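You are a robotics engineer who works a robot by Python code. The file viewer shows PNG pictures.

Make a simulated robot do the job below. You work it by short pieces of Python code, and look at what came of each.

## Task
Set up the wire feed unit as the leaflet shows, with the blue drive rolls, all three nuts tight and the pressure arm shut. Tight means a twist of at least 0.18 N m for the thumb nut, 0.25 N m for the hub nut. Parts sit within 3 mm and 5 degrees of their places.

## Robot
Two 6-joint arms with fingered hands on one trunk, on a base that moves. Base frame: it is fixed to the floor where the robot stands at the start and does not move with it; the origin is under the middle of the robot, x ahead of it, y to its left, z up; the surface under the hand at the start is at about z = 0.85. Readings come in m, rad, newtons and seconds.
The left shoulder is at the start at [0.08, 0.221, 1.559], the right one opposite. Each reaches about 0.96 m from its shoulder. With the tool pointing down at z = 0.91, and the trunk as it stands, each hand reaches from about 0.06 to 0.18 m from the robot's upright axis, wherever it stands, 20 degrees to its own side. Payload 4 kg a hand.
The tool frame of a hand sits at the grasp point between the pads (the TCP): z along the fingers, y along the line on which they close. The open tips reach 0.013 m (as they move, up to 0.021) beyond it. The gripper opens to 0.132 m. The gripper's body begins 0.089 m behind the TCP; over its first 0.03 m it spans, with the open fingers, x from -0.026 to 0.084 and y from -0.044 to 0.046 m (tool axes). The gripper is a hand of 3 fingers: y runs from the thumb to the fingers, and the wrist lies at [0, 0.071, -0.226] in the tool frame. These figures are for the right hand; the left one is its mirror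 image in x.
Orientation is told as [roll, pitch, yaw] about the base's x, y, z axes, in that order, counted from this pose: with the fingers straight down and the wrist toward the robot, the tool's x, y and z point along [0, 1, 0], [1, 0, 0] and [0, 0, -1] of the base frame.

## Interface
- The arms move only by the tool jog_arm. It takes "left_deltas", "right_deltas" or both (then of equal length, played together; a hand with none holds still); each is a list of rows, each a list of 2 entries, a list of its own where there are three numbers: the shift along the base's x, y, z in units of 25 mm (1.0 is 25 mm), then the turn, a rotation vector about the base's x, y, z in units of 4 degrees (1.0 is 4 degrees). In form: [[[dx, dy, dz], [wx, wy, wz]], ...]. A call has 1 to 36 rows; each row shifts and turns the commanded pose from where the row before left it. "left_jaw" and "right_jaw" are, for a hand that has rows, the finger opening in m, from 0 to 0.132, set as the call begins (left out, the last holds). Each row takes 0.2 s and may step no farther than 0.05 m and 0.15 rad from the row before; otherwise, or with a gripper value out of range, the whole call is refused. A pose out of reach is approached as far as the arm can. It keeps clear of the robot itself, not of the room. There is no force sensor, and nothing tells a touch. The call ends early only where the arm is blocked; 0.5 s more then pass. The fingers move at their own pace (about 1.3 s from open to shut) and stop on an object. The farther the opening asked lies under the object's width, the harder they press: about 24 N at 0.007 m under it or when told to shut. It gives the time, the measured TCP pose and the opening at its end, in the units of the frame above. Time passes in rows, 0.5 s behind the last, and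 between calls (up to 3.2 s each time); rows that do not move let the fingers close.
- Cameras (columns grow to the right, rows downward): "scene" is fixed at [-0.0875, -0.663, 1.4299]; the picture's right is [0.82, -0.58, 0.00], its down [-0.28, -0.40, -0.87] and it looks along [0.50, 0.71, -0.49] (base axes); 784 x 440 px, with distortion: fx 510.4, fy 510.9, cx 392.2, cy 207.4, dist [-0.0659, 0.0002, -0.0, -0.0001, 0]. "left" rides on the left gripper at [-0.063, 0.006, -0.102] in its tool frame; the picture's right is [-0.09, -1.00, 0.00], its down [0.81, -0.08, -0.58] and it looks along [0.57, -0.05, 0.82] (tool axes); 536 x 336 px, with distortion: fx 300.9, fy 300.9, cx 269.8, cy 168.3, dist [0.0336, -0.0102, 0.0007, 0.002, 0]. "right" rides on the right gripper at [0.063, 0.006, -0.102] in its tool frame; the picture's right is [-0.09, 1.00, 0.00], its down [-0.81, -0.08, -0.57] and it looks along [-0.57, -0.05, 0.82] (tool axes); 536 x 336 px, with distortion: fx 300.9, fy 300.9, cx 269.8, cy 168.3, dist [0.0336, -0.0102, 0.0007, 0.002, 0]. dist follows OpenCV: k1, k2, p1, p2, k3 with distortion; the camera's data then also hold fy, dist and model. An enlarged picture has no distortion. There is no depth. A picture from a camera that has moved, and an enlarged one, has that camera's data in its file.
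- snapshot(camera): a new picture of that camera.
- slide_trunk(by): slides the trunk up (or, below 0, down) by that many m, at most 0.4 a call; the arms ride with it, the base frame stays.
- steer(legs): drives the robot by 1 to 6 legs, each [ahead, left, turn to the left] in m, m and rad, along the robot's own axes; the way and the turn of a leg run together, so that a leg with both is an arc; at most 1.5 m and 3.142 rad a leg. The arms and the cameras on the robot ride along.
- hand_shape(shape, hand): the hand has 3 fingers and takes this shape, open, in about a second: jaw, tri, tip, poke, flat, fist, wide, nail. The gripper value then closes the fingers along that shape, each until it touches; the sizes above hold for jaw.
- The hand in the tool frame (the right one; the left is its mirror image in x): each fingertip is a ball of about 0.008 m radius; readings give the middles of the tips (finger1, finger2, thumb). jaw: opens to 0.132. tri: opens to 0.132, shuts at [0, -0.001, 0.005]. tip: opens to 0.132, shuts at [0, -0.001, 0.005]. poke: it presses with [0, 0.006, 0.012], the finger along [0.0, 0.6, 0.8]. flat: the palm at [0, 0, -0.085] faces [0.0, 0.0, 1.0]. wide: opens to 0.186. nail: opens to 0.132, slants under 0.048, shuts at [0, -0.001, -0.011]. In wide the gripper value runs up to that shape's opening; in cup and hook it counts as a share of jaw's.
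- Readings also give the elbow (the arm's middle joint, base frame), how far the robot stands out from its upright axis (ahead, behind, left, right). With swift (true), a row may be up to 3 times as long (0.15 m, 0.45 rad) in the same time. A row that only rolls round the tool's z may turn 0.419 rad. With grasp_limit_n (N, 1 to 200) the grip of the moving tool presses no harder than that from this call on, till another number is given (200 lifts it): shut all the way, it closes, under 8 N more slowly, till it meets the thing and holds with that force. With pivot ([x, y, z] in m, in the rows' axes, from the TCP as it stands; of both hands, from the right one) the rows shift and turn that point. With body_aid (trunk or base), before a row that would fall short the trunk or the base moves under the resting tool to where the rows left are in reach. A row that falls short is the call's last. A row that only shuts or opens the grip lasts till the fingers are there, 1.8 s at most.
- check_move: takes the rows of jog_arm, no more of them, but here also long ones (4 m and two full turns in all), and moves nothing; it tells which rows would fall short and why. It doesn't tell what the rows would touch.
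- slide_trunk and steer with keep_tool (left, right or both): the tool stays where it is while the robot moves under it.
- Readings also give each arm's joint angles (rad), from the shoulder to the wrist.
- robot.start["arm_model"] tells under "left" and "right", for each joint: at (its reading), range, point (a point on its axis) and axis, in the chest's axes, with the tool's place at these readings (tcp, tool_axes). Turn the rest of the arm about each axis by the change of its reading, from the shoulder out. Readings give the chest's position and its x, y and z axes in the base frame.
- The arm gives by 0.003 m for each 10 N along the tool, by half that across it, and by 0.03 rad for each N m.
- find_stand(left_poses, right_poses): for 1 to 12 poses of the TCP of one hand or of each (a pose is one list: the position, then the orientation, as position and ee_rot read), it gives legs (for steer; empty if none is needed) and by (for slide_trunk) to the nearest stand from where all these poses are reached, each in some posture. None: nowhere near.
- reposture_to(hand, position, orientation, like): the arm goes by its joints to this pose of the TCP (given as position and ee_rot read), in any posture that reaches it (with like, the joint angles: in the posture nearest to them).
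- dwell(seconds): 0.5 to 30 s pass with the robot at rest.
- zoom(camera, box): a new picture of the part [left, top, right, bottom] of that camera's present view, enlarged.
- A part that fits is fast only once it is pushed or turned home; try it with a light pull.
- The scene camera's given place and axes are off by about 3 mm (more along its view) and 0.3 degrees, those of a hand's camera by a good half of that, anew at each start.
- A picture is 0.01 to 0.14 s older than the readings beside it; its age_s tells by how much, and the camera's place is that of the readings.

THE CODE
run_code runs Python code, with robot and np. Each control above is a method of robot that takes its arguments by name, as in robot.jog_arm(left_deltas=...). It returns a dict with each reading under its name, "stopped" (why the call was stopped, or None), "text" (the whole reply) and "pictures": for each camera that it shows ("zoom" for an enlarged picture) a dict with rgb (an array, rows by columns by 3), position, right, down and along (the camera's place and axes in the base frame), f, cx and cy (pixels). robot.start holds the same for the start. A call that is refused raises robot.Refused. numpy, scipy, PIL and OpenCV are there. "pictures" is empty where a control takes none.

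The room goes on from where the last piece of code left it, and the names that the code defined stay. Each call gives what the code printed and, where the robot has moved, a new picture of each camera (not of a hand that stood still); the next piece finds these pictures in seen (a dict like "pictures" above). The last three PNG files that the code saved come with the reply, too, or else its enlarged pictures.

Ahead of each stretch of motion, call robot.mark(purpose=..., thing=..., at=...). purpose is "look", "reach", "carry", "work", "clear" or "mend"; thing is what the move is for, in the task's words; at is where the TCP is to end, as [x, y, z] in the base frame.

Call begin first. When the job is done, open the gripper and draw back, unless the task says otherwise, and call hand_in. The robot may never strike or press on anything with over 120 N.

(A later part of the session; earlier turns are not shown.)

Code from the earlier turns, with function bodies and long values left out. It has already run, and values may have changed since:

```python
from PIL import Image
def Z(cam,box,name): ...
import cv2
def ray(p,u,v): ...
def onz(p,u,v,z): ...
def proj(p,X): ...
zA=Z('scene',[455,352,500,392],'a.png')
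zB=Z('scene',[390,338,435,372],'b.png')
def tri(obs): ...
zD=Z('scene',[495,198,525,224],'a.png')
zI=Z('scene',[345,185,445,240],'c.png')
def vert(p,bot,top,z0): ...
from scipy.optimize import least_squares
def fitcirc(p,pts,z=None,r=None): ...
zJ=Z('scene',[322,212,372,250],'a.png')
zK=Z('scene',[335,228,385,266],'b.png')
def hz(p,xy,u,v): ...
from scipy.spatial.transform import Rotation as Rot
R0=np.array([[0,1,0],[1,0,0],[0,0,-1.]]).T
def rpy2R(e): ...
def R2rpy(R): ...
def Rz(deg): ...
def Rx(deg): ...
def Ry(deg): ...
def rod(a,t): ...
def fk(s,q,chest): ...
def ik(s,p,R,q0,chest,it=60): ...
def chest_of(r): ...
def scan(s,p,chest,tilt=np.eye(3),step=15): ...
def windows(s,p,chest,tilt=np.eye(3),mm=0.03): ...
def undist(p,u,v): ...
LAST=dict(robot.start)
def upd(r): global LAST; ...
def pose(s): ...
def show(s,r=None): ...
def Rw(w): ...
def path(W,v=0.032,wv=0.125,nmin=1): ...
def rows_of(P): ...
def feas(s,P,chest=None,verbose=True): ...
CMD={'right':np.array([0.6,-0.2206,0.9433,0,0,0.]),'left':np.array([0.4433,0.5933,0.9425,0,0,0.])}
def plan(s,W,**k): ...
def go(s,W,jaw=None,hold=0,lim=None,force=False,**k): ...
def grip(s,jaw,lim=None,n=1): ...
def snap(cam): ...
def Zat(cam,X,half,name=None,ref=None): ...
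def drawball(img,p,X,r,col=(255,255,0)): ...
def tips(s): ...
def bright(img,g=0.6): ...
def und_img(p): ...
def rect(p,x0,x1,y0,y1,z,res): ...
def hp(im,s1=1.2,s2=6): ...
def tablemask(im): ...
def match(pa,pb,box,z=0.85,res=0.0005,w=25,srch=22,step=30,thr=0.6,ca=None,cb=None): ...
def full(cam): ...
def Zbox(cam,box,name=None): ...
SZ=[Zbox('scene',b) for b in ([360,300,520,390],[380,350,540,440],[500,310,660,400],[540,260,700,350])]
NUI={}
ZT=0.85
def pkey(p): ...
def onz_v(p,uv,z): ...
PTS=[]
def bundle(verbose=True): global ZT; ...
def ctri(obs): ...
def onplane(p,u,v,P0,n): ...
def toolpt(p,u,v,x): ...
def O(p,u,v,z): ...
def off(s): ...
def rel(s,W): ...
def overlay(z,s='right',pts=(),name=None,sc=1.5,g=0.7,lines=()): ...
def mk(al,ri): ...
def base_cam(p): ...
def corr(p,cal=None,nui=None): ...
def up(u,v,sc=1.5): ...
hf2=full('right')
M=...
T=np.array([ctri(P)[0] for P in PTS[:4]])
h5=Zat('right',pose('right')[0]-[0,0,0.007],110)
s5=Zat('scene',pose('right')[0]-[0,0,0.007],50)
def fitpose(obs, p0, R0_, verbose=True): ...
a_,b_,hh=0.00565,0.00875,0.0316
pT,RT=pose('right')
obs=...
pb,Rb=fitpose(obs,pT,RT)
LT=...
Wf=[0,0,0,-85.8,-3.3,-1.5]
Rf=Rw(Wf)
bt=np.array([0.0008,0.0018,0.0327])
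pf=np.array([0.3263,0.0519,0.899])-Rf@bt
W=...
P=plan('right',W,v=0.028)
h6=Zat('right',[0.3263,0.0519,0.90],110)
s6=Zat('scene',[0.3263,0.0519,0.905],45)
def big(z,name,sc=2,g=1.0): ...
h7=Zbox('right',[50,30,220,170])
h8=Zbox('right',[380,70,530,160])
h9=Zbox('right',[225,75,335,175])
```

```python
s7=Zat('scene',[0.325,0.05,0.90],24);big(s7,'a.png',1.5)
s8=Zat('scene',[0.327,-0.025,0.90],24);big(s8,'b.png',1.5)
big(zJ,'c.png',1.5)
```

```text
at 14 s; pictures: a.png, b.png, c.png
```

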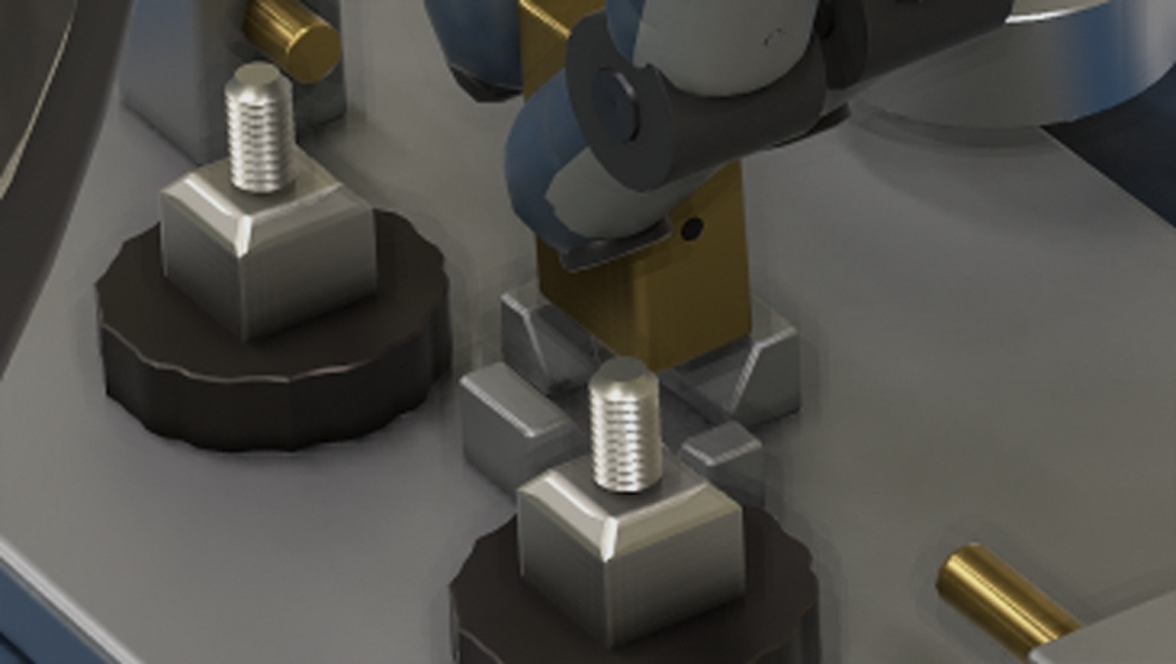

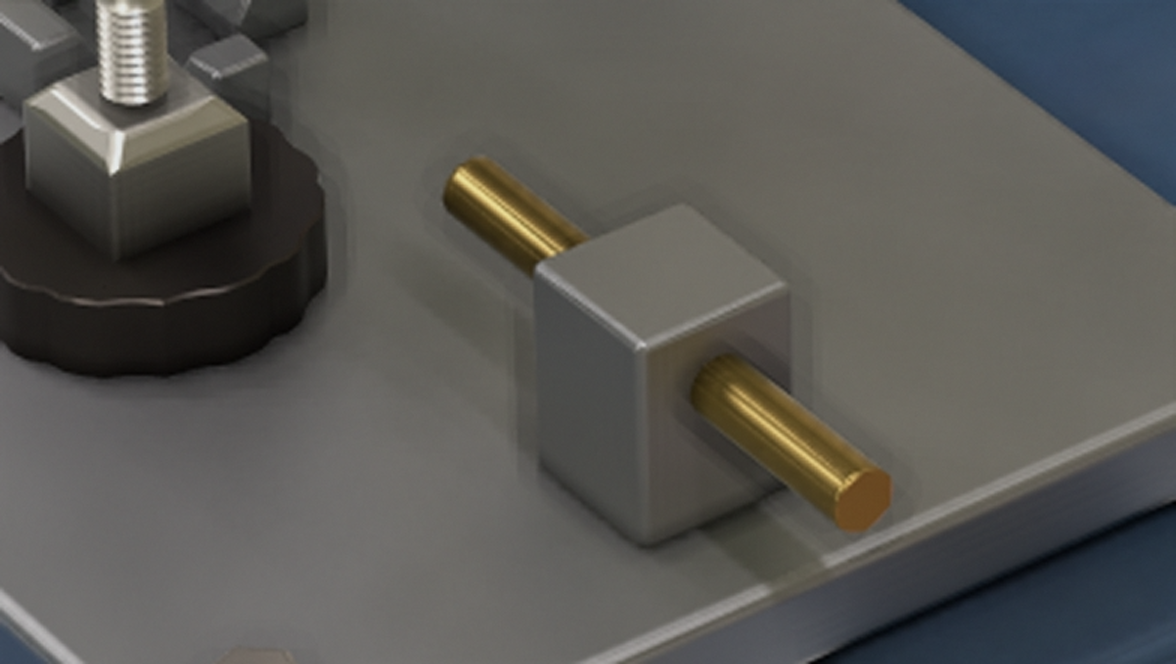

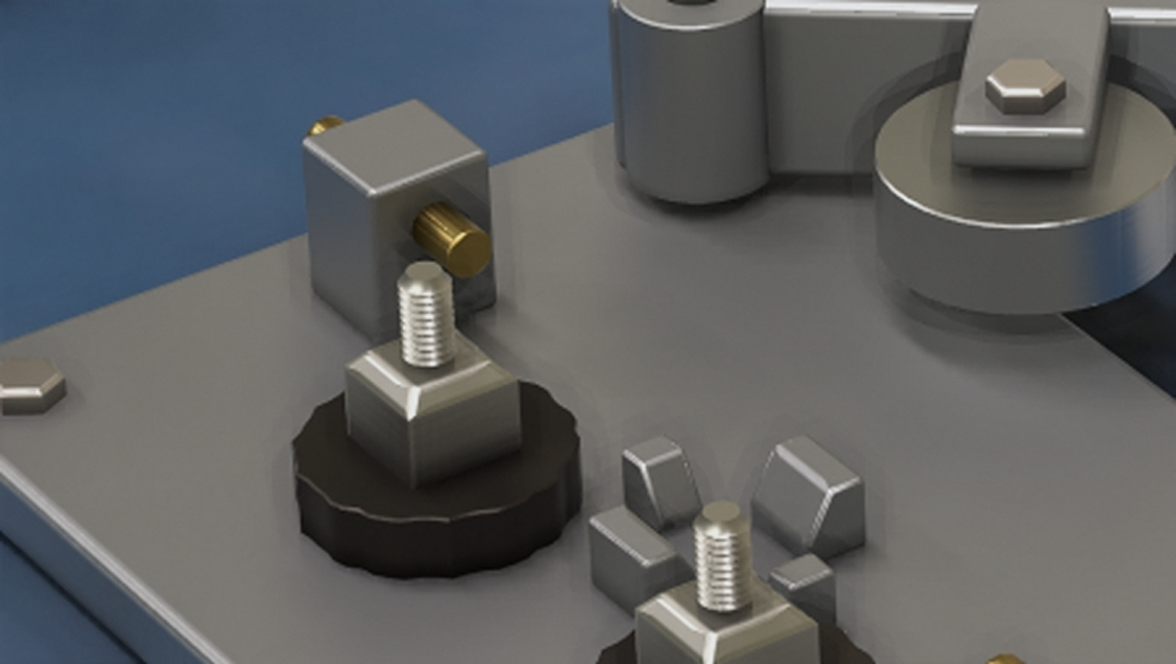

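```python
u2=lambda u,v: up(u,v,2)
n0=len(PTS)
for a,b in zip([(433,483),(596,470),(639,604),(485,616)],[(415,99),(488,153),(372,196),(303,141)]): PTS.append([(h7,*u2(*a)),(zJ,*up(*b))])
for a,b in zip([(498,283),(744,266),(660,482),(431,498)],[(685,202),(790,285),(642,352),(533,266)]): PTS.append([(h8,*u2(*a)),(s8,*up(*b))])
PTS.append([(h7,*u2(311,121)),(zI,63,208)])
for a,b in zip([(472,141),(637,130),(326,291),(333,352)],[(803,436),(864,483),(665,435),(622,450)]): PTS.append([(h9,*u2(*a)),(zJ,*up(*b))])
bundle()
Q=[]
for P_ in PTS[n0:]:
    X,e=ctri(P_);Q.append(X);print(X,e)
Q=np.array(Q);zl=Q[-4:,2].mean()
LT=np.array([O(zK,*q,zl) for q in [(242,161),(261,151),(297,177),(279,189),(263,113),(286,103),(302,115),(278,124),(368,110),(386,103),(425,135),(404,142),(361,194),(386,183),(403,195),(380,207)]])
print('pocket',LT.mean(0),'inlet',Q[:4].mean(0),'outlet',Q[4:8].mean(0))
pT,RT=pose('right')
obs=[(h9,*u2(404,456),(a_,-b_,0)),(h9,*u2(690,583),(-a_,b_,0)),(h9,*u2(412,602),(-a_,-b_,0)),(h9,*u2(382,211),(a_,-b_,hh)),
     (s7,*up(541,291),(-a_,-b_,hh)),(s7,*up(752,335),(a_,b_,hh)),(s7,*up(647,376),(-a_,b_,hh)),(s6,365,110,(-a_,-b_,0))]
pb,Rb=fitpose(obs,pT,RT)
print('top',pb,'bottom',pb+Rb@[0,0,hh],'rpy',np.degrees(R2rpy(Rb)))
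print('top in tool',RT.T@(pb-pT),'bottom',RT.T@(pb+Rb@[0,0,hh]-pT),'rot in tool',np.degrees(Rot.from_matrix(RT.T@Rb).as_rotvec()))
```

```text
scene [-1.6  1.2  0.9 -0.5 -1.3  0.8] +- [1.6 1.5 2.4 1.3 1.7 1.1]
right [-0.4 -1.6 -1.8 -0.6 -1.8  2.1] +- [0.8 0.9 1.1 1.3 1.6 1.5]
left [-0.  0.  0.  0.  0. -0.] +- [1.6 1.6 1.6 3.  3.  3. ]
table 0.8491 +- 0.0014 rms 0.37 nuis max 1.2
[0.3293 0.1237 0.9091] [0.09, 0.09]
[0.33   0.1084 0.9092] [0.02, 0.02]
[0.3147 0.1082 0.909 ] [0.05, 0.05]
[0.3143 0.1234 0.909 ] [0.1, 0.1]
[ 0.3332 -0.0259  0.9091] [0.05, 0.05]
[ 0.3335 -0.0412  0.9091] [0.06, 0.06]
[ 0.3181 -0.0419  0.909 ] [0.04, 0.04]
[ 0.3177 -0.0265  0.909 ] [0.09, 0.09]
[0.3641 0.119  0.9159] [0.11, 0.11]
[0.3375 0.0535 0.8969] [0.14, 0.14]
[0.3379 0.0418 0.8969] [0.01, 0.01]
[0.326  0.0644 0.8957] [0.11, 0.11]
[0.3207 0.0643 0.8957] [0.1, 0.1]
pocket [0.3238 0.0476 0.8963] inlet [0.3221 0.1159 0.9091] outlet [ 0.3256 -0.0339  0.9091]
res mm [0.26 0.17 0.2  0.1  0.08 0.14 0.22 0.07]
top [0.3271 0.0509 0.9296] bottom [0.3279 0.0512 0.898 ] rpy [  1.4869   0.5507 -88.9078]
top in tool [-0.0001  0.0045  0.    ] bottom [0.0016 0.0023 0.0315] rot in tool [3.9323 2.9545 3.1339]
at 14 s; pictures: none, as the robot has not moved
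```

```python
bt=RT.T@(pb+Rb@[0,0,hh]-pT)
Wf=[0,0,0,-85.6,-3.9,-2.8];Rf=Rw(Wf)
print(np.degrees(R2rpy(Rf@RT.T@Rb)))
pf=np.array([0.3237,0.0475,0.898])-Rf@bt
W=rel('right',[[*pf,*Wf[3:]],[pf[0],pf[1],pf[2]-0.003,*Wf[3:]],[pf[0],pf[1],pf[2]-0.008,*Wf[3:]]])
r=go('right',W,v=0.003)
def blk(p,R): 
    c=[p+R@np.array([sx*a_,sy*b_,z]) for z in (0,hh) for sx,sy in ((1,1),(1,-1),(-1,-1),(-1,1))]
    return [c[:4]+c[:1],c[4:]+c[4:5]]+[[c[i],c[i+4]] for i in range(4)]
Lp=blk(np.array([0.3237,0.0475,0.887+hh+0.003]),Rz(-88.7)@R0)
h10=Zbox('right',[215,60,345,180]);overlay(h10,s=None,name='a.png',lines=Lp)
s9=Zat('scene',[0.325,0.05,0.90],28);_=overlay(s9,s=None,name='b.png',lines=Lp)
```

```text
[  0.2671  -0.0374 -88.821 ]
right t 15.8 pos [0.3224 0.0525 0.9226] rpy [ -2.75  -3.9  -85.77] open 0.01 q [-0.7  -0.12  0.    1.72  0.55 -1.27  2.14] chest [0.0017, 0.0018, 1.558] stopped None
 err mm [-1.8 -0.   0.1] deg [ 0.01 -0.05 -0.17]
at 16 s; pictures: scene, right, a.png, b.png
```

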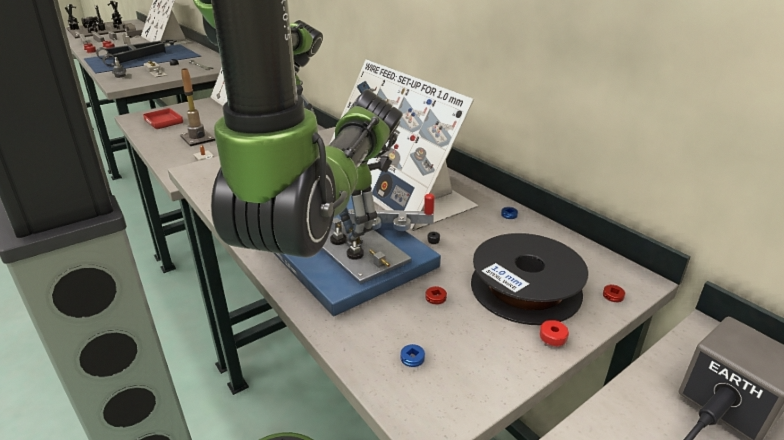

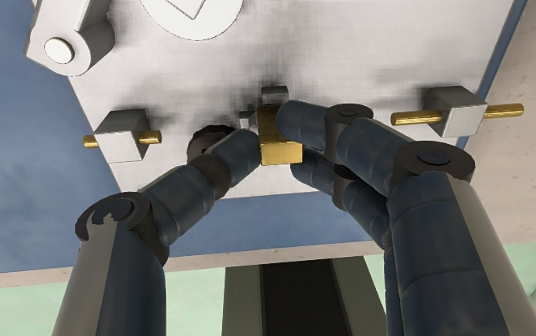

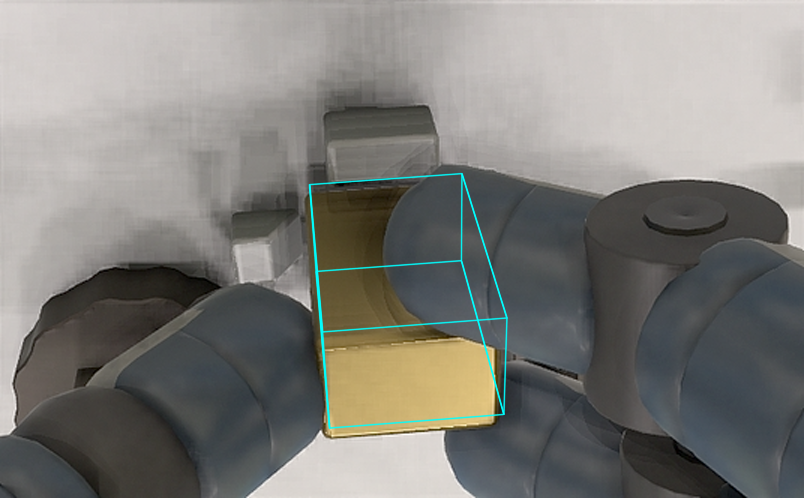

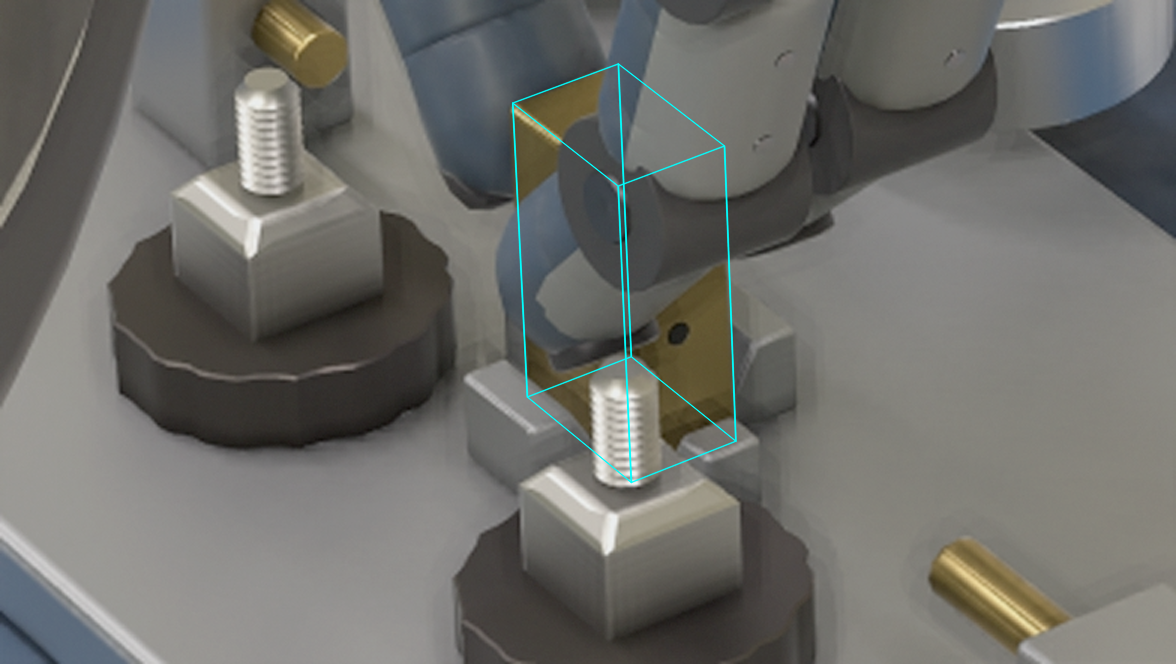

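```python
c=CMD['right'].copy();c[2]-=0.0045
r=go('right',[c],v=0.002)
Lp=blk(np.array([0.3237,0.0475,0.887+hh]),Rz(-88.7)@R0)
h10=Zbox('right',[215,60,345,180]);overlay(h10,s=None,name='a.png',lines=Lp)
s9=Zat('scene',[0.325,0.05,0.90],28);_=overlay(s9,s=None,name='b.png',lines=Lp)
```

```text
right t 16.9 pos [0.3227 0.0533 0.9205] rpy [ -2.75  -3.9  -85.77] open 0.0107 q [-0.7  -0.12  0.    1.71  0.55 -1.26  2.14] chest [0.0013, 0.0016, 1.5581] stopped None
 err mm [-1.5  0.8  2.5] deg [ 0.01 -0.05 -0.17]
at 17 s; pictures: scene, a.png, b.png
```

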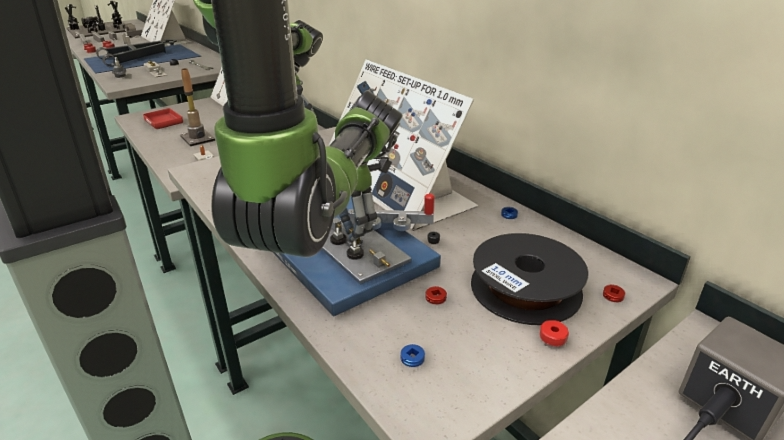

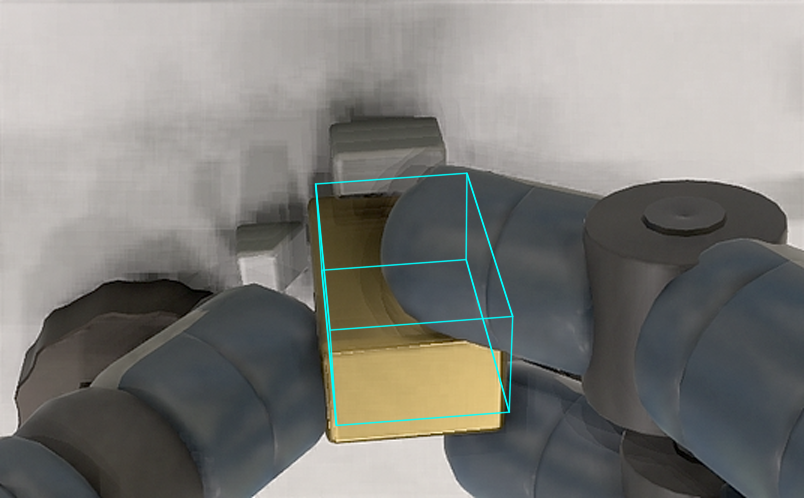

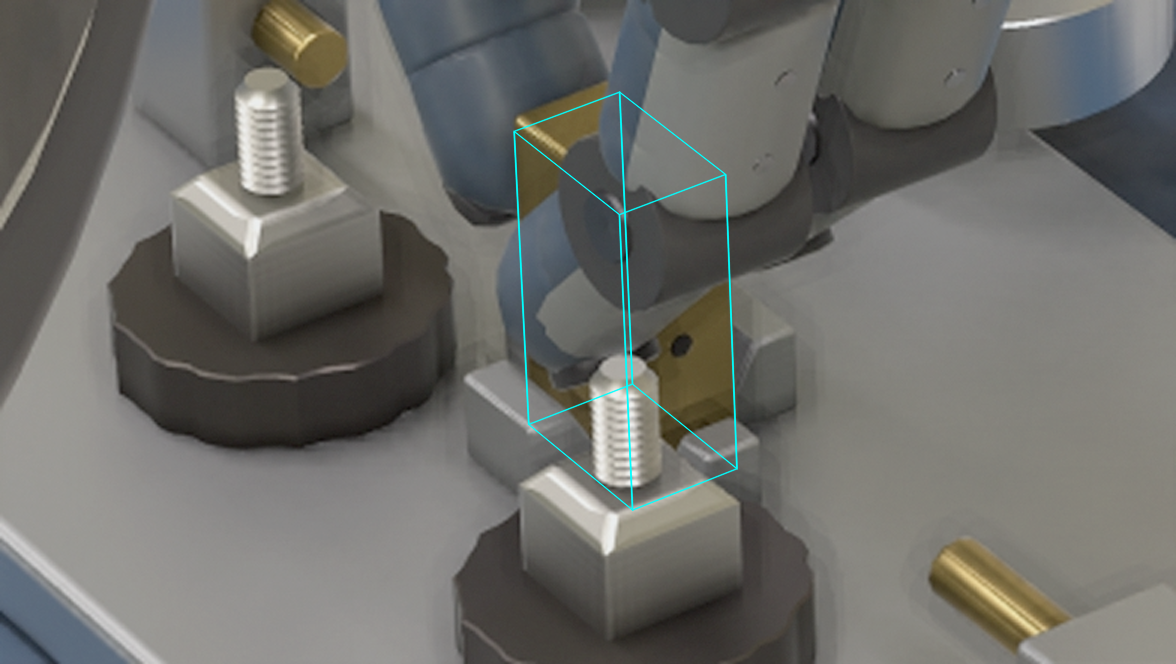

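```python
print('post bottom',hz(corr(s8),Q[6],*up(644,547)))
ux=np.array([np.cos(np.radians(1.34)),np.sin(np.radians(1.34)),0]);uy=np.array([-ux[1],ux[0],0]);PK=np.array([0.3237,0.0475,0])
print('hole',onplane(corr(s9),*up(681,346),PK,ux),onplane(corr(s9),*up(681,346),PK-0.009*uy,uy))
print('inlet tube',onplane(corr(s9),*up(322,62),PK,ux),'outlet tube',onplane(corr(s8),*up(863,501),PK,ux),onplane(corr(s8),*up(466,180),PK,ux))
print('block hole height',onplane(corr(zA),449,279,(T[1]+T[2])/2,np.cross(T[1]-T[2],[0,0,1]))[2]-ZT)
zp=0.8885
g2=fitcirc(corr(zK),[(238,315),(255,346),(290,364),(335,370),(385,359),(420,338),(437,312)],z=zp);print('gear near',g2)
g1=fitcirc(corr(zJ),[(198,335),(218,366),(250,380),(295,385),(345,373),(375,350),(388,325)],z=zp);print('gear far',g1)
```

```text
post bottom [ 0.3181 -0.0419  0.8893]
hole [0.3239 0.0383 0.9026] [0.324  0.0385 0.9025]
inlet tube [0.3225 0.1001 0.9023] outlet tube [ 0.3263 -0.062   0.9024] [ 0.3249 -0.0048  0.9028]
block hole height 0.01391443947506199
gear near (array([0.3057, 0.0173, 0.0157]), np.float64(0.0003326399388436409))
gear far (array([0.3045, 0.0774, 0.0156]), np.float64(0.00047415165880314997))
at 17 s; pictures: none, as the robot has not moved
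```

```python
robot.mark(purpose='clear',thing='brass wire guide block',at=[0.323,0.053,0.945])
c=CMD['right'].copy();c[2]+=0.0025
r=go('right',[c],jaw=0.022,hold=1)
c[2]+=0.022
r=go('right',[c],v=0.008)
Lp=blk(np.array([0.3237,0.0475,0.8885+hh]),Rz(-88.7)@R0)
h11=Zbox('right',[150,40,400,230]);overlay(h11,s=None,name='a.png',lines=Lp)
s10=Zat('scene',[0.325,0.05,0.90],28);_=overlay(s10,s=None,name='b.png',lines=Lp)
def sq(p,pts,z):
    P=np.array([O(p,*q,z) for q in pts]);c=P.mean(0);d=(P-c)[:,0]+1j*(P-c)[:,1]
    return c,np.degrees(np.angle(-(d**4).sum())/4),np.abs(d).mean()*2**.5
print('roll1',sq(zB,[(308,194),(405,256),(483,186),(386,126)],ZT+0.012))
print('roll2',sq(zD,[(321,212),(384,185),(456,221),(392,250)],ZT+0.012))
print('dia',fitcirc(corr(zB),[(239,197),(270,131),(330,92),(395,81),(470,97),(530,143),(552,200)],z=ZT+0.0115))
```

```text
right t 17.8 pos [0.3221 0.052  0.9213] rpy [ -2.75  -3.9  -85.77] open 0.0229 q [-0.7  -0.12  0.    1.71  0.55 -1.26  2.14] chest [0.0014, 0.0017, 1.558] stopped None
 err mm [-2.1 -0.5  0.8] deg [ 0.01 -0.05 -0.17]
right t 19.3 pos [0.3227 0.0519 0.9429] rpy [ -2.75  -3.9  -85.77] open 0.022 q [-0.7  -0.13  0.    1.78  0.54 -1.32  2.17] chest [0.0015, 0.0017, 1.558] stopped None
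 err mm [-1.5 -0.6  0.4] deg [ 0.01 -0.05 -0.17]
roll1 (array([ 0.2601, -0.2203,  0.8611]), np.float64(13.612105090205606), np.float64(0.014629092099074705))
roll2 (array([ 0.7003, -0.0014,  0.8611]), np.float64(1.7973565191168355), np.float64(0.014675264451645017))
dia (array([ 0.2601, -0.2205,  0.0183]), np.float64(0.00035592715489685817))
at 19 s; pictures: scene, right, a.png, b.png
```

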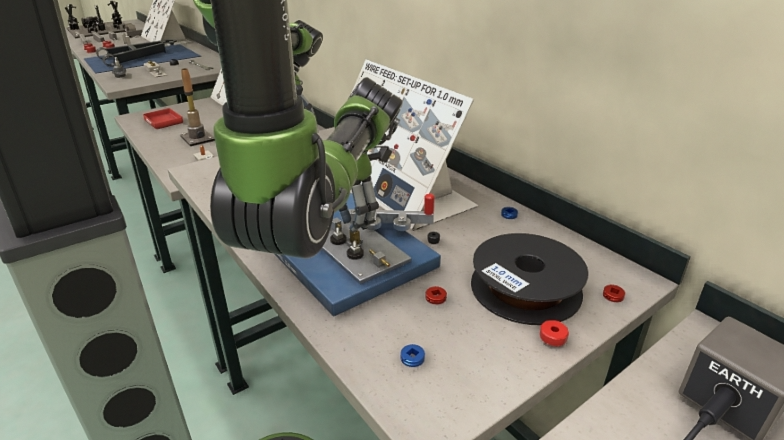

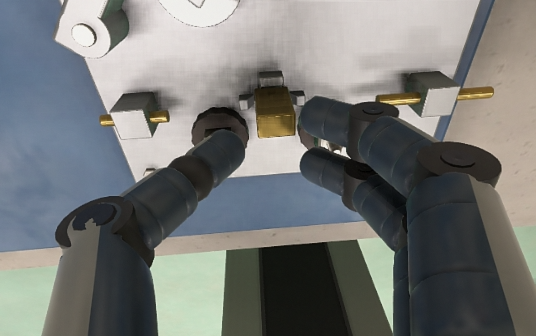

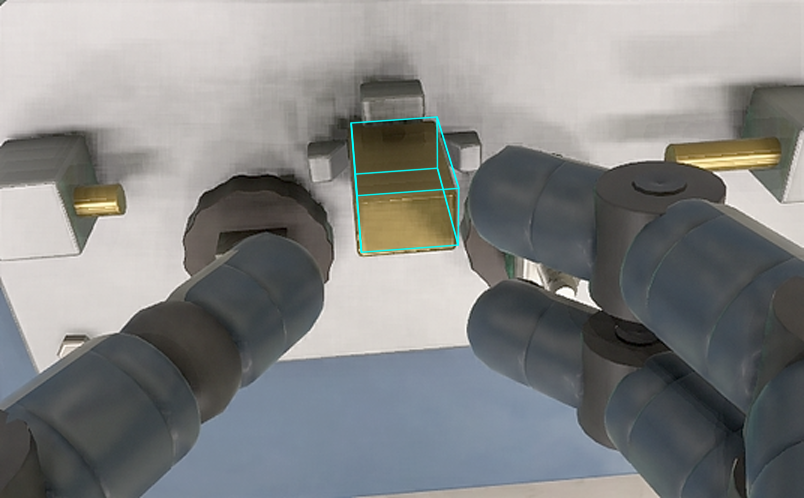

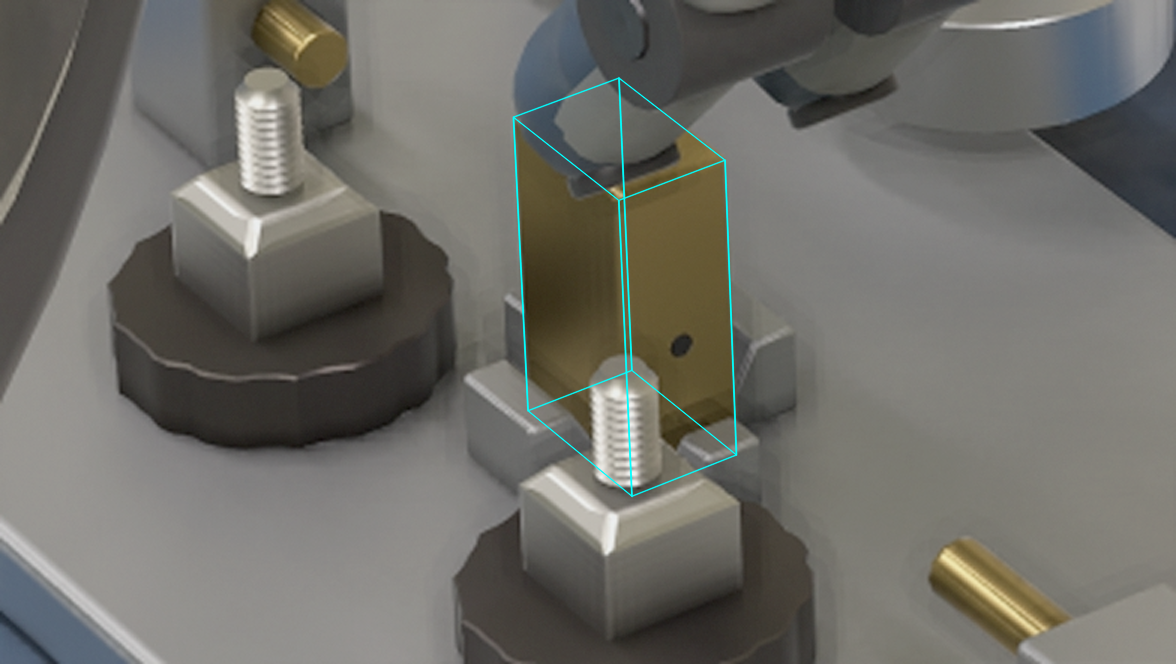

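```python
def autotilt(s,P,mm=0.05,chest=None):
    chest=chest or chest_of(LAST);P=P.copy();q=np.array(LAST[s+'_joint angles']);need=np.zeros(len(P))
    for i,w in enumerate(P):
        for t in range(0,40,1):
            w2=w.copy();w2[4]-=t;q2,e,m=ik(s,w2[:3],Rw(w2),q,chest)
            if e<1e-3 and 2.007-abs(q2[5])>=mm: break
        need[i]=t;q=q2
    return need
W=[[0.31,-0.02,0.95,-62,0,0],[0.27,-0.13,0.94,0,0,0],[0.258,-0.20,0.915,60,0,0],[0.260,-0.2215,0.893,102.3,0,0]]
P=plan('right',W);print(np.c_[P[:,:4],autotilt('right',P)])
```

```text
[[  0.3242   0.0525   0.9425 -85.6      0.    ]
 [  0.3222   0.0407   0.9441 -82.1483   0.    ]
 [  0.3181   0.0176   0.9471 -75.2309   0.    ]
 [  0.3139  -0.0036   0.9492 -68.2863   0.    ]
 [  0.3096  -0.0216   0.95   -61.3041   0.    ]
 [  0.3049  -0.0374   0.9498 -54.2831   0.    ]
 [  0.2998  -0.0521   0.9492 -47.2317   0.    ]
 [  0.2944  -0.0658   0.9483 -40.1562   0.    ]
 [  0.2891  -0.0787   0.9472 -33.0631   6.    ]
 [  0.2839  -0.0907   0.9458 -25.9588  10.    ]
 [  0.2792  -0.1022   0.9443 -18.8497  13.    ]
 [  0.275   -0.113    0.9427 -11.7424  16.    ]
 [  0.2717  -0.1234   0.9411  -4.6432  17.    ]
 [  0.2693  -0.1334   0.9394   2.4426  18.    ]
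 [  0.2671  -0.1433   0.9373   9.5247  18.    ]
 [  0.2651  -0.153    0.9348  16.6068  18.    ]
 [  0.2632  -0.1624   0.932   23.6889  18.    ]
 [  0.2615  -0.1713   0.9289  30.771   16.    ]
 [  0.2601  -0.1796   0.9256  37.853   15.    ]
 [  0.259   -0.1871   0.9222  44.9351  12.    ]
 [  0.2583  -0.1938   0.9188  52.0172   9.    ]
 [  0.258   -0.1994   0.9154  59.0993   6.    ]
 [  0.258   -0.2042   0.9121  66.1814   2.    ]
 [  0.2581  -0.2087   0.9086  73.2635   0.    ]
 [  0.2582  -0.2127   0.9049  80.3455   0.    ]
 [  0.2585  -0.2163   0.9012  87.4276   0.    ]
 [  0.2591  -0.2192   0.8973  94.5097   0.    ]
 [  0.2597  -0.2209   0.8944  99.8213   0.    ]
 [  0.26    -0.2215   0.893  102.3      0.    ]]
at 19 s; pictures: none, as the robot has not moved
```

```python
from scipy.ndimage import maximum_filter1d,gaussian_filter1d
def steps_ok(P):
    dp=np.linalg.norm(np.diff(P[:,:3],axis=0),axis=1).max()
    dr=max(np.linalg.norm(Rot.from_matrix(Rw(P[i+1])@Rw(P[i]).T).as_rotvec()) for i in range(len(P)-1))
    return dp<0.049 and dr<0.148
def plan2(s,W,v=0.032,wv=0.125,mm=0.05,chest=None,**k):
    while True:
        P=plan(s,W,v=v,wv=wv,**k);n=autotilt(s,P,mm=mm,chest=chest);n[0]=0
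        if n.max()>0:
            t=gaussian_filter1d(maximum_filter1d(n,3),1.2,mode='nearest');t=np.maximum(t,n);t[0]=0;t[-1]=n[-1];P[:,4]-=t
        if steps_ok(P): return P
        v*=0.95;wv*=0.95
def run(s,P,jaw=None,hold=0,lim=None,check=True,quiet=False):
    rows=rows_of(P)+[[[0,0,0],[0,0,0]]]*hold
    if check:
        c=robot.check_move(**{s+'_deltas':rows[:36]})['text']
        if 'every row is in reach' not in c or feas(s,P,verbose=False)<-0.005:
            feas(s,P);print(c);raise Exception('not in reach')
    for i in range(0,len(rows),36):
        kw={s+'_deltas':rows[i:i+36]}
        if jaw is not None and i==0: kw[s+'_jaw']=jaw
        if lim is not None and i==0: kw['grasp_limit_n']=lim
        r=upd(robot.jog_arm(**kw))
        if r['stopped']: print('STOPPED',r['text']);raise Exception('stopped')
    CMD[s]=P[-1].copy()
    p,R=pose(s)
    if not quiet:
        show(s);print(' err mm',((p-CMD[s][:3])*1000).round(1),'deg',np.degrees(Rot.from_matrix(R@Rw(CMD[s]).T).as_rotvec()).round(2))
    return r
robot.mark(purpose='reach',thing='first blue drive roll',at=[0.260,-0.222,0.863])
W[-1][0]+=0.0018
P=plan2('right',W);feas('right',P)
r=run('right',P,jaw=0.052)
h12=Zat('right',[0.2601,-0.2203,0.861],90);overlay(h12,name='a.png',pts=[O(zB,*q,ZT+0.012) for q in [(308,194),(405,256),(483,186),(386,126)]])
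hf3=full('right')
```

```text
n 28 margins [0.68, 0.64, 0.56, 0.46, 0.35, 0.26, 0.18, 0.13, 0.1, 0.09, 0.08, 0.08, 0.07, 0.06, 0.05, 0.06, 0.07, 0.08, 0.09, 0.1, 0.1, 0.11, 0.12, 0.15, 0.2, 0.27, 0.35, 0.42, 0.45] q_end [-0.38 -0.51  0.    1.91 -0.69 -1.55 -1.34]
right t 25.3 pos [ 0.2589 -0.2215  0.894 ] rpy [  0.46   0.06 102.1 ] open 0.0516 q [-0.39 -0.52  0.    1.92 -0.69 -1.56 -1.33] chest [0.0027, 0.0008, 1.558] stopped None
 err mm [-2.9  0.   1. ] deg [-0.15  0.44 -0.2 ]
at 25 s; pictures: scene, right, a.png
```

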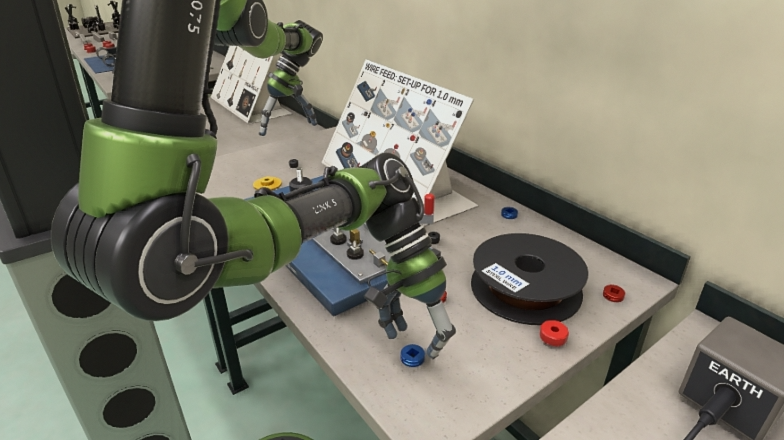

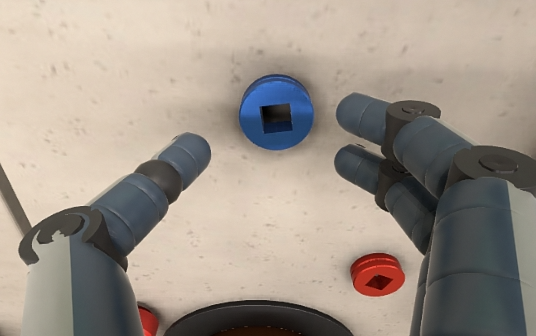

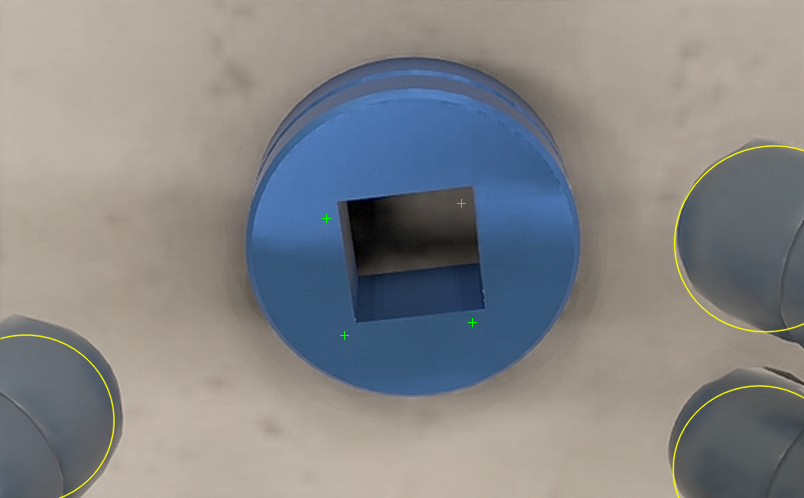

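```python
n0=len(PTS)
for a,b in zip([(472,186),(338,202),(357,323),(485,308)],[(308,194),(405,256),(483,186),(386,126)]): PTS.append([(h12,*up(*a)),(zB,*b)])
for s_ in SZ[:2]: M+=match(s_,hf3,(0.15,0.45,-0.42,-0.08),z=ZT,ca=corr(s_),cb=corr(hf3),srch=12)
M+=match(hf2,hf3,(0.15,0.45,-0.42,-0.08),z=ZT,ca=corr(hf2),cb=corr(hf3),srch=12,step=40)
print(len(M));bundle()
Q1=np.array([ctri(P_)[0] for P_ in PTS[n0:]]);print(Q1,Q1.mean(0),sq(zB,[(308,194),(405,256),(483,186),(386,126)],Q1[:,2].mean()))
pT,RT=pose('right');print('in tool',RT.T@(Q1.mean(0)-pT))
for k,v in NUI.items(): print(k,(v*1000).round(1))
_=overlay(h12,name='a.png',pts=Q1)
```

```text
147
scene [-2.8  1.  -0.4 -0.6 -0.7  1.9] +- [1.2 1.4 1.5 1.  1.5 0.9]
right [-0.6 -1.  -1.4 -0.4 -2.8  2.8] +- [0.4 0.8 1.1 1.2 1.3 1.3]
left [-0. -0.  0. -0.  0. -0.] +- [1.6 1.6 1.6 3.  3.  3. ]
table 0.8489 +- 0.0013 rms 0.35 nuis max 1.6
[[ 0.2505 -0.2143  0.8607]
 [ 0.2542 -0.2283  0.8603]
 [ 0.2685 -0.2247  0.8602]
 [ 0.2649 -0.2105  0.8603]] [ 0.2595 -0.2195  0.8604] (array([ 0.2596, -0.2195,  0.8604]), np.float64(13.52992227891534), np.float64(0.014666732452218167))
in tool [-0.0013  0.0019  0.0336]
('right', np.float64(0.373), np.float64(-0.3124), np.float64(1.0153)) [ 0.8  0.1 -0.6  0.1  0.3  0.2]
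('right', np.float64(0.6059), np.float64(-0.1571), np.float64(1.0442)) [-0.3 -0.4 -0.1 -0.3  0.1  0.2]
('right', np.float64(0.3722), np.float64(-0.3024), np.float64(0.9841)) [-0.4  0.   0.1  0.3 -0.7  0.5]
('right', np.float64(0.3901), np.float64(0.0604), np.float64(1.0306)) [-0.   0.1  0.1 -0.1 -0.   0. ]
('right', np.float64(0.198), np.float64(-0.2294), np.float64(0.9955)) [-0.1  0.1  0.4 -0.  -0.1 -0.4]
at 25 s; pictures: a.png
```

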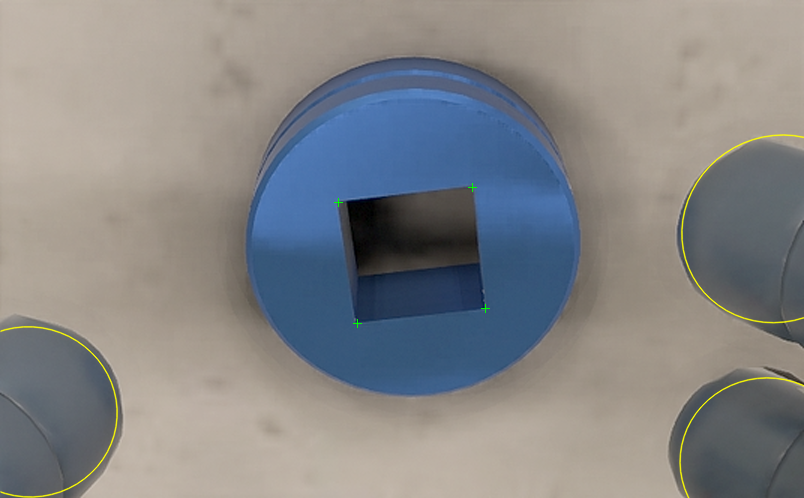

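```python
P=plan('right',rel('right',[[0.2598,-0.2209,0.880,102.3],[0.2598,-0.2209,0.8628,102.3]]),v=0.012)
r=run('right',P,jaw=0.044)
r=grip('right',0.0,lim=10)
pT,RT=pose('right')
h13=Zat('right',pT-[0,0,0.004],100);overlay(h13,name='a.png',pts=Q1)
s11=Zat('scene',pT-[0,0,0.004],45);_=overlay(s11,name='b.png',pts=Q1,sc=1)
```

```text
right t 26.9 pos [ 0.2611 -0.2211  0.8641] rpy [  0.17   0.11 102.16] open 0.0438 q [-0.39 -0.49  0.    1.82 -0.69 -1.5  -1.28] chest [0.001, 0.0012, 1.5581] stopped None
 err mm [-1.6 -0.2  2.3] deg [-0.15  0.14 -0.14]
right t 28.0 pos [ 0.2615 -0.2199  0.865 ] rpy [  0.23  -0.11 102.16] open 0.035 q [-0.39 -0.49  0.    1.82 -0.68 -1.5  -1.28] chest [0.0012, 0.0015, 1.5581] stopped None
 tips [[0.0116, 0.025, 0.0048], [-0.0118, 0.0253, 0.0061], [0.0003, -0.0251, 0.0046]]
at 28 s; pictures: scene, right, a.png, b.png
```

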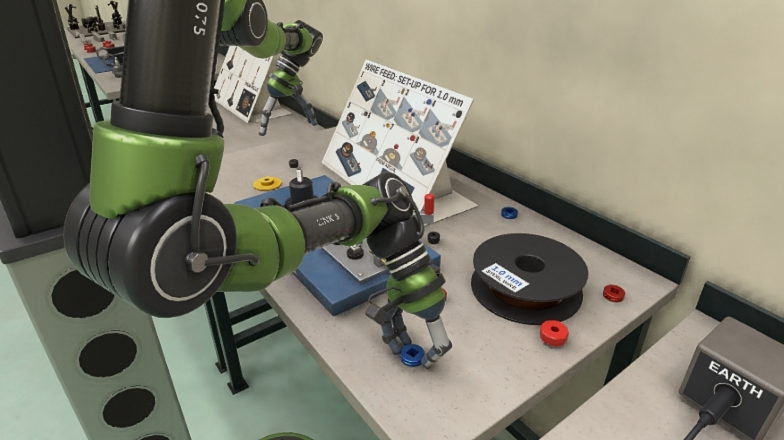

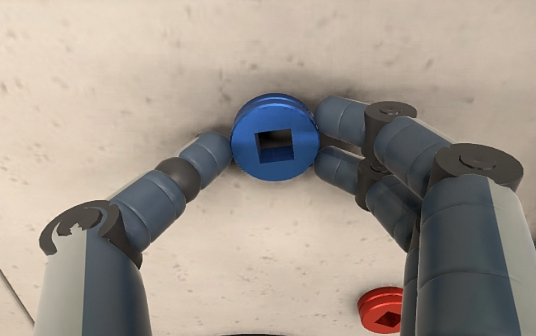

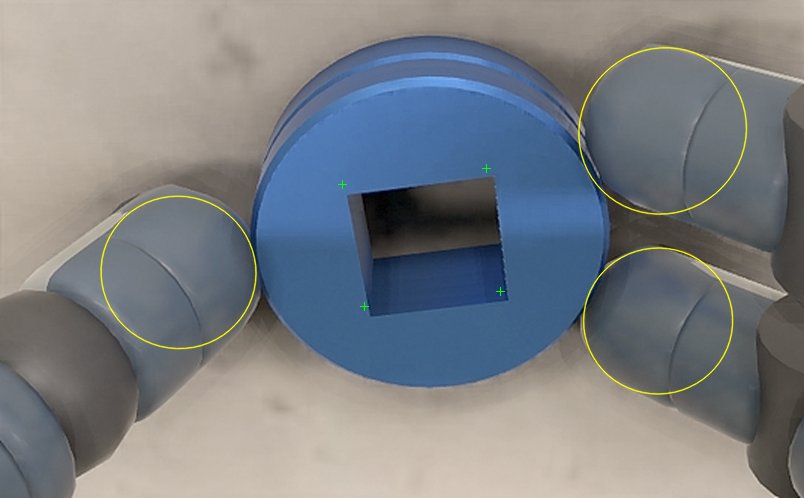

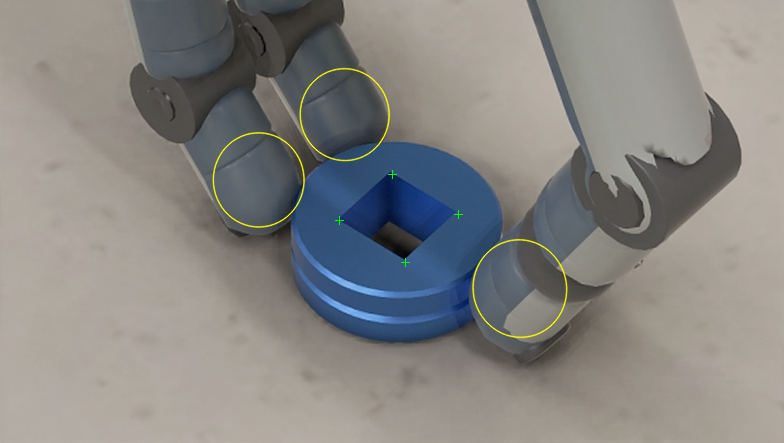

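```python
robot.mark(purpose='carry',thing='first blue drive roll',at=[0.305,0.018,0.912])
c=CMD['right'].copy();c[2]+=0.012
r=run('right',plan('right',[c],v=0.005));print(LAST['right_fingertips'])
pT,RT=pose('right')
h14=Zat('right',pT-[0,0,0.004],100);overlay(h14,name='a.png')
s12=Zat('scene',pT-[0,0,0.004],45);_=overlay(s12,name='b.png',sc=1)
```

```text
right t 29.4 pos [ 0.2612 -0.2216  0.8747] rpy [  0.46   0.11 102.04] open 0.0243 q [-0.39 -0.5   0.    1.85 -0.69 -1.52 -1.3 ] chest [0.0037, 0.002, 1.5584] stopped None
 err mm [-1.5 -0.7  0.9] deg [-0.21  0.42 -0.26]
[[0.0118, 0.0201, 0.0048], [-0.0107, 0.0167, 0.0055], [0.0004, -0.0201, 0.0032]]
at 29 s; pictures: scene, right, a.png, b.png
```

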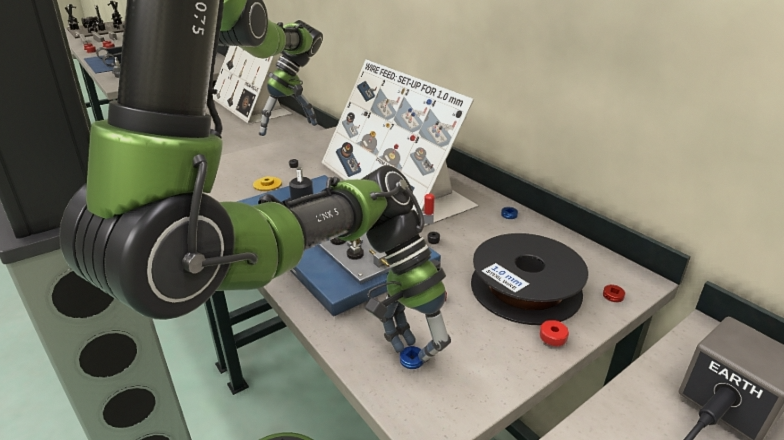

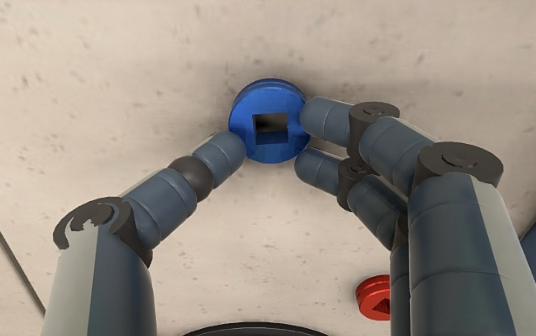

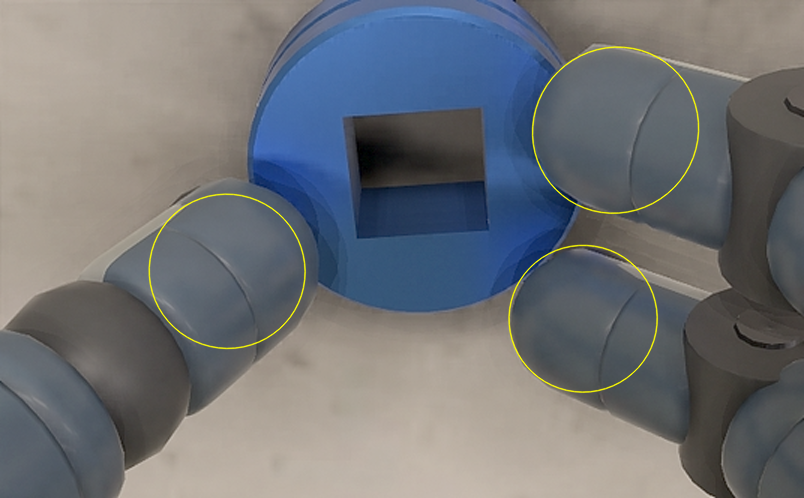

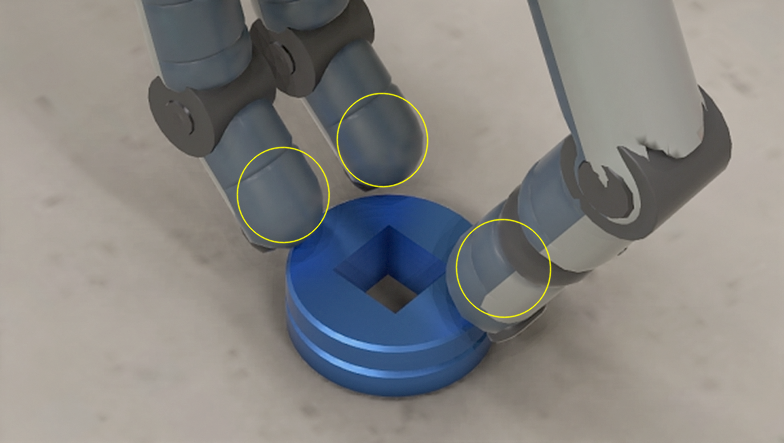

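```python
robot.mark(purpose='mend',thing='first blue drive roll',at=[0.258,-0.222,0.855])
c=CMD['right'].copy();c[2]+=0.006
r=run('right',plan('right',[c],v=0.006),jaw=0.046)
r=upd(robot.hand_shape(shape='nail',hand='right'));print(LAST['right_fingertips'])
r=grip('right',0.046)
pT,RT=pose('right')
h15=Zat('right',pT-[0,0,0.012],130);overlay(h15,name='a.png')
s13=Zat('scene',pT-[0,0,0.004],50);_=overlay(s13,name='b.png',sc=1.5)
```

```text
right t 30.3 pos [ 0.2604 -0.2216  0.8801] rpy [  0.4    0.11 102.1 ] open 0.0468 q [-0.39 -0.5   0.    1.87 -0.69 -1.53 -1.31] chest [0.0036, 0.0021, 1.5584] stopped None
 err mm [-2.3 -0.7  0.3] deg [-0.2   0.37 -0.2 ]
[[0.0121, 0.0732, 0.0047], [-0.0116, 0.0727, 0.0057], [0.0, -0.0738, 0.0051]]
right t 33.9 pos [ 0.2604 -0.2217  0.8801] rpy [  0.34   0.06 102.1 ] open 0.0456 q [-0.39 -0.5   0.    1.87 -0.69 -1.53 -1.31] chest [0.0037, 0.0021, 1.5584] stopped None
 tips [[0.0123, 0.0308, -0.0113], [-0.0111, 0.0305, -0.0102], [-0.0003, -0.0318, -0.0124]]
at 34 s; pictures: scene, right, a.png, b.png
```

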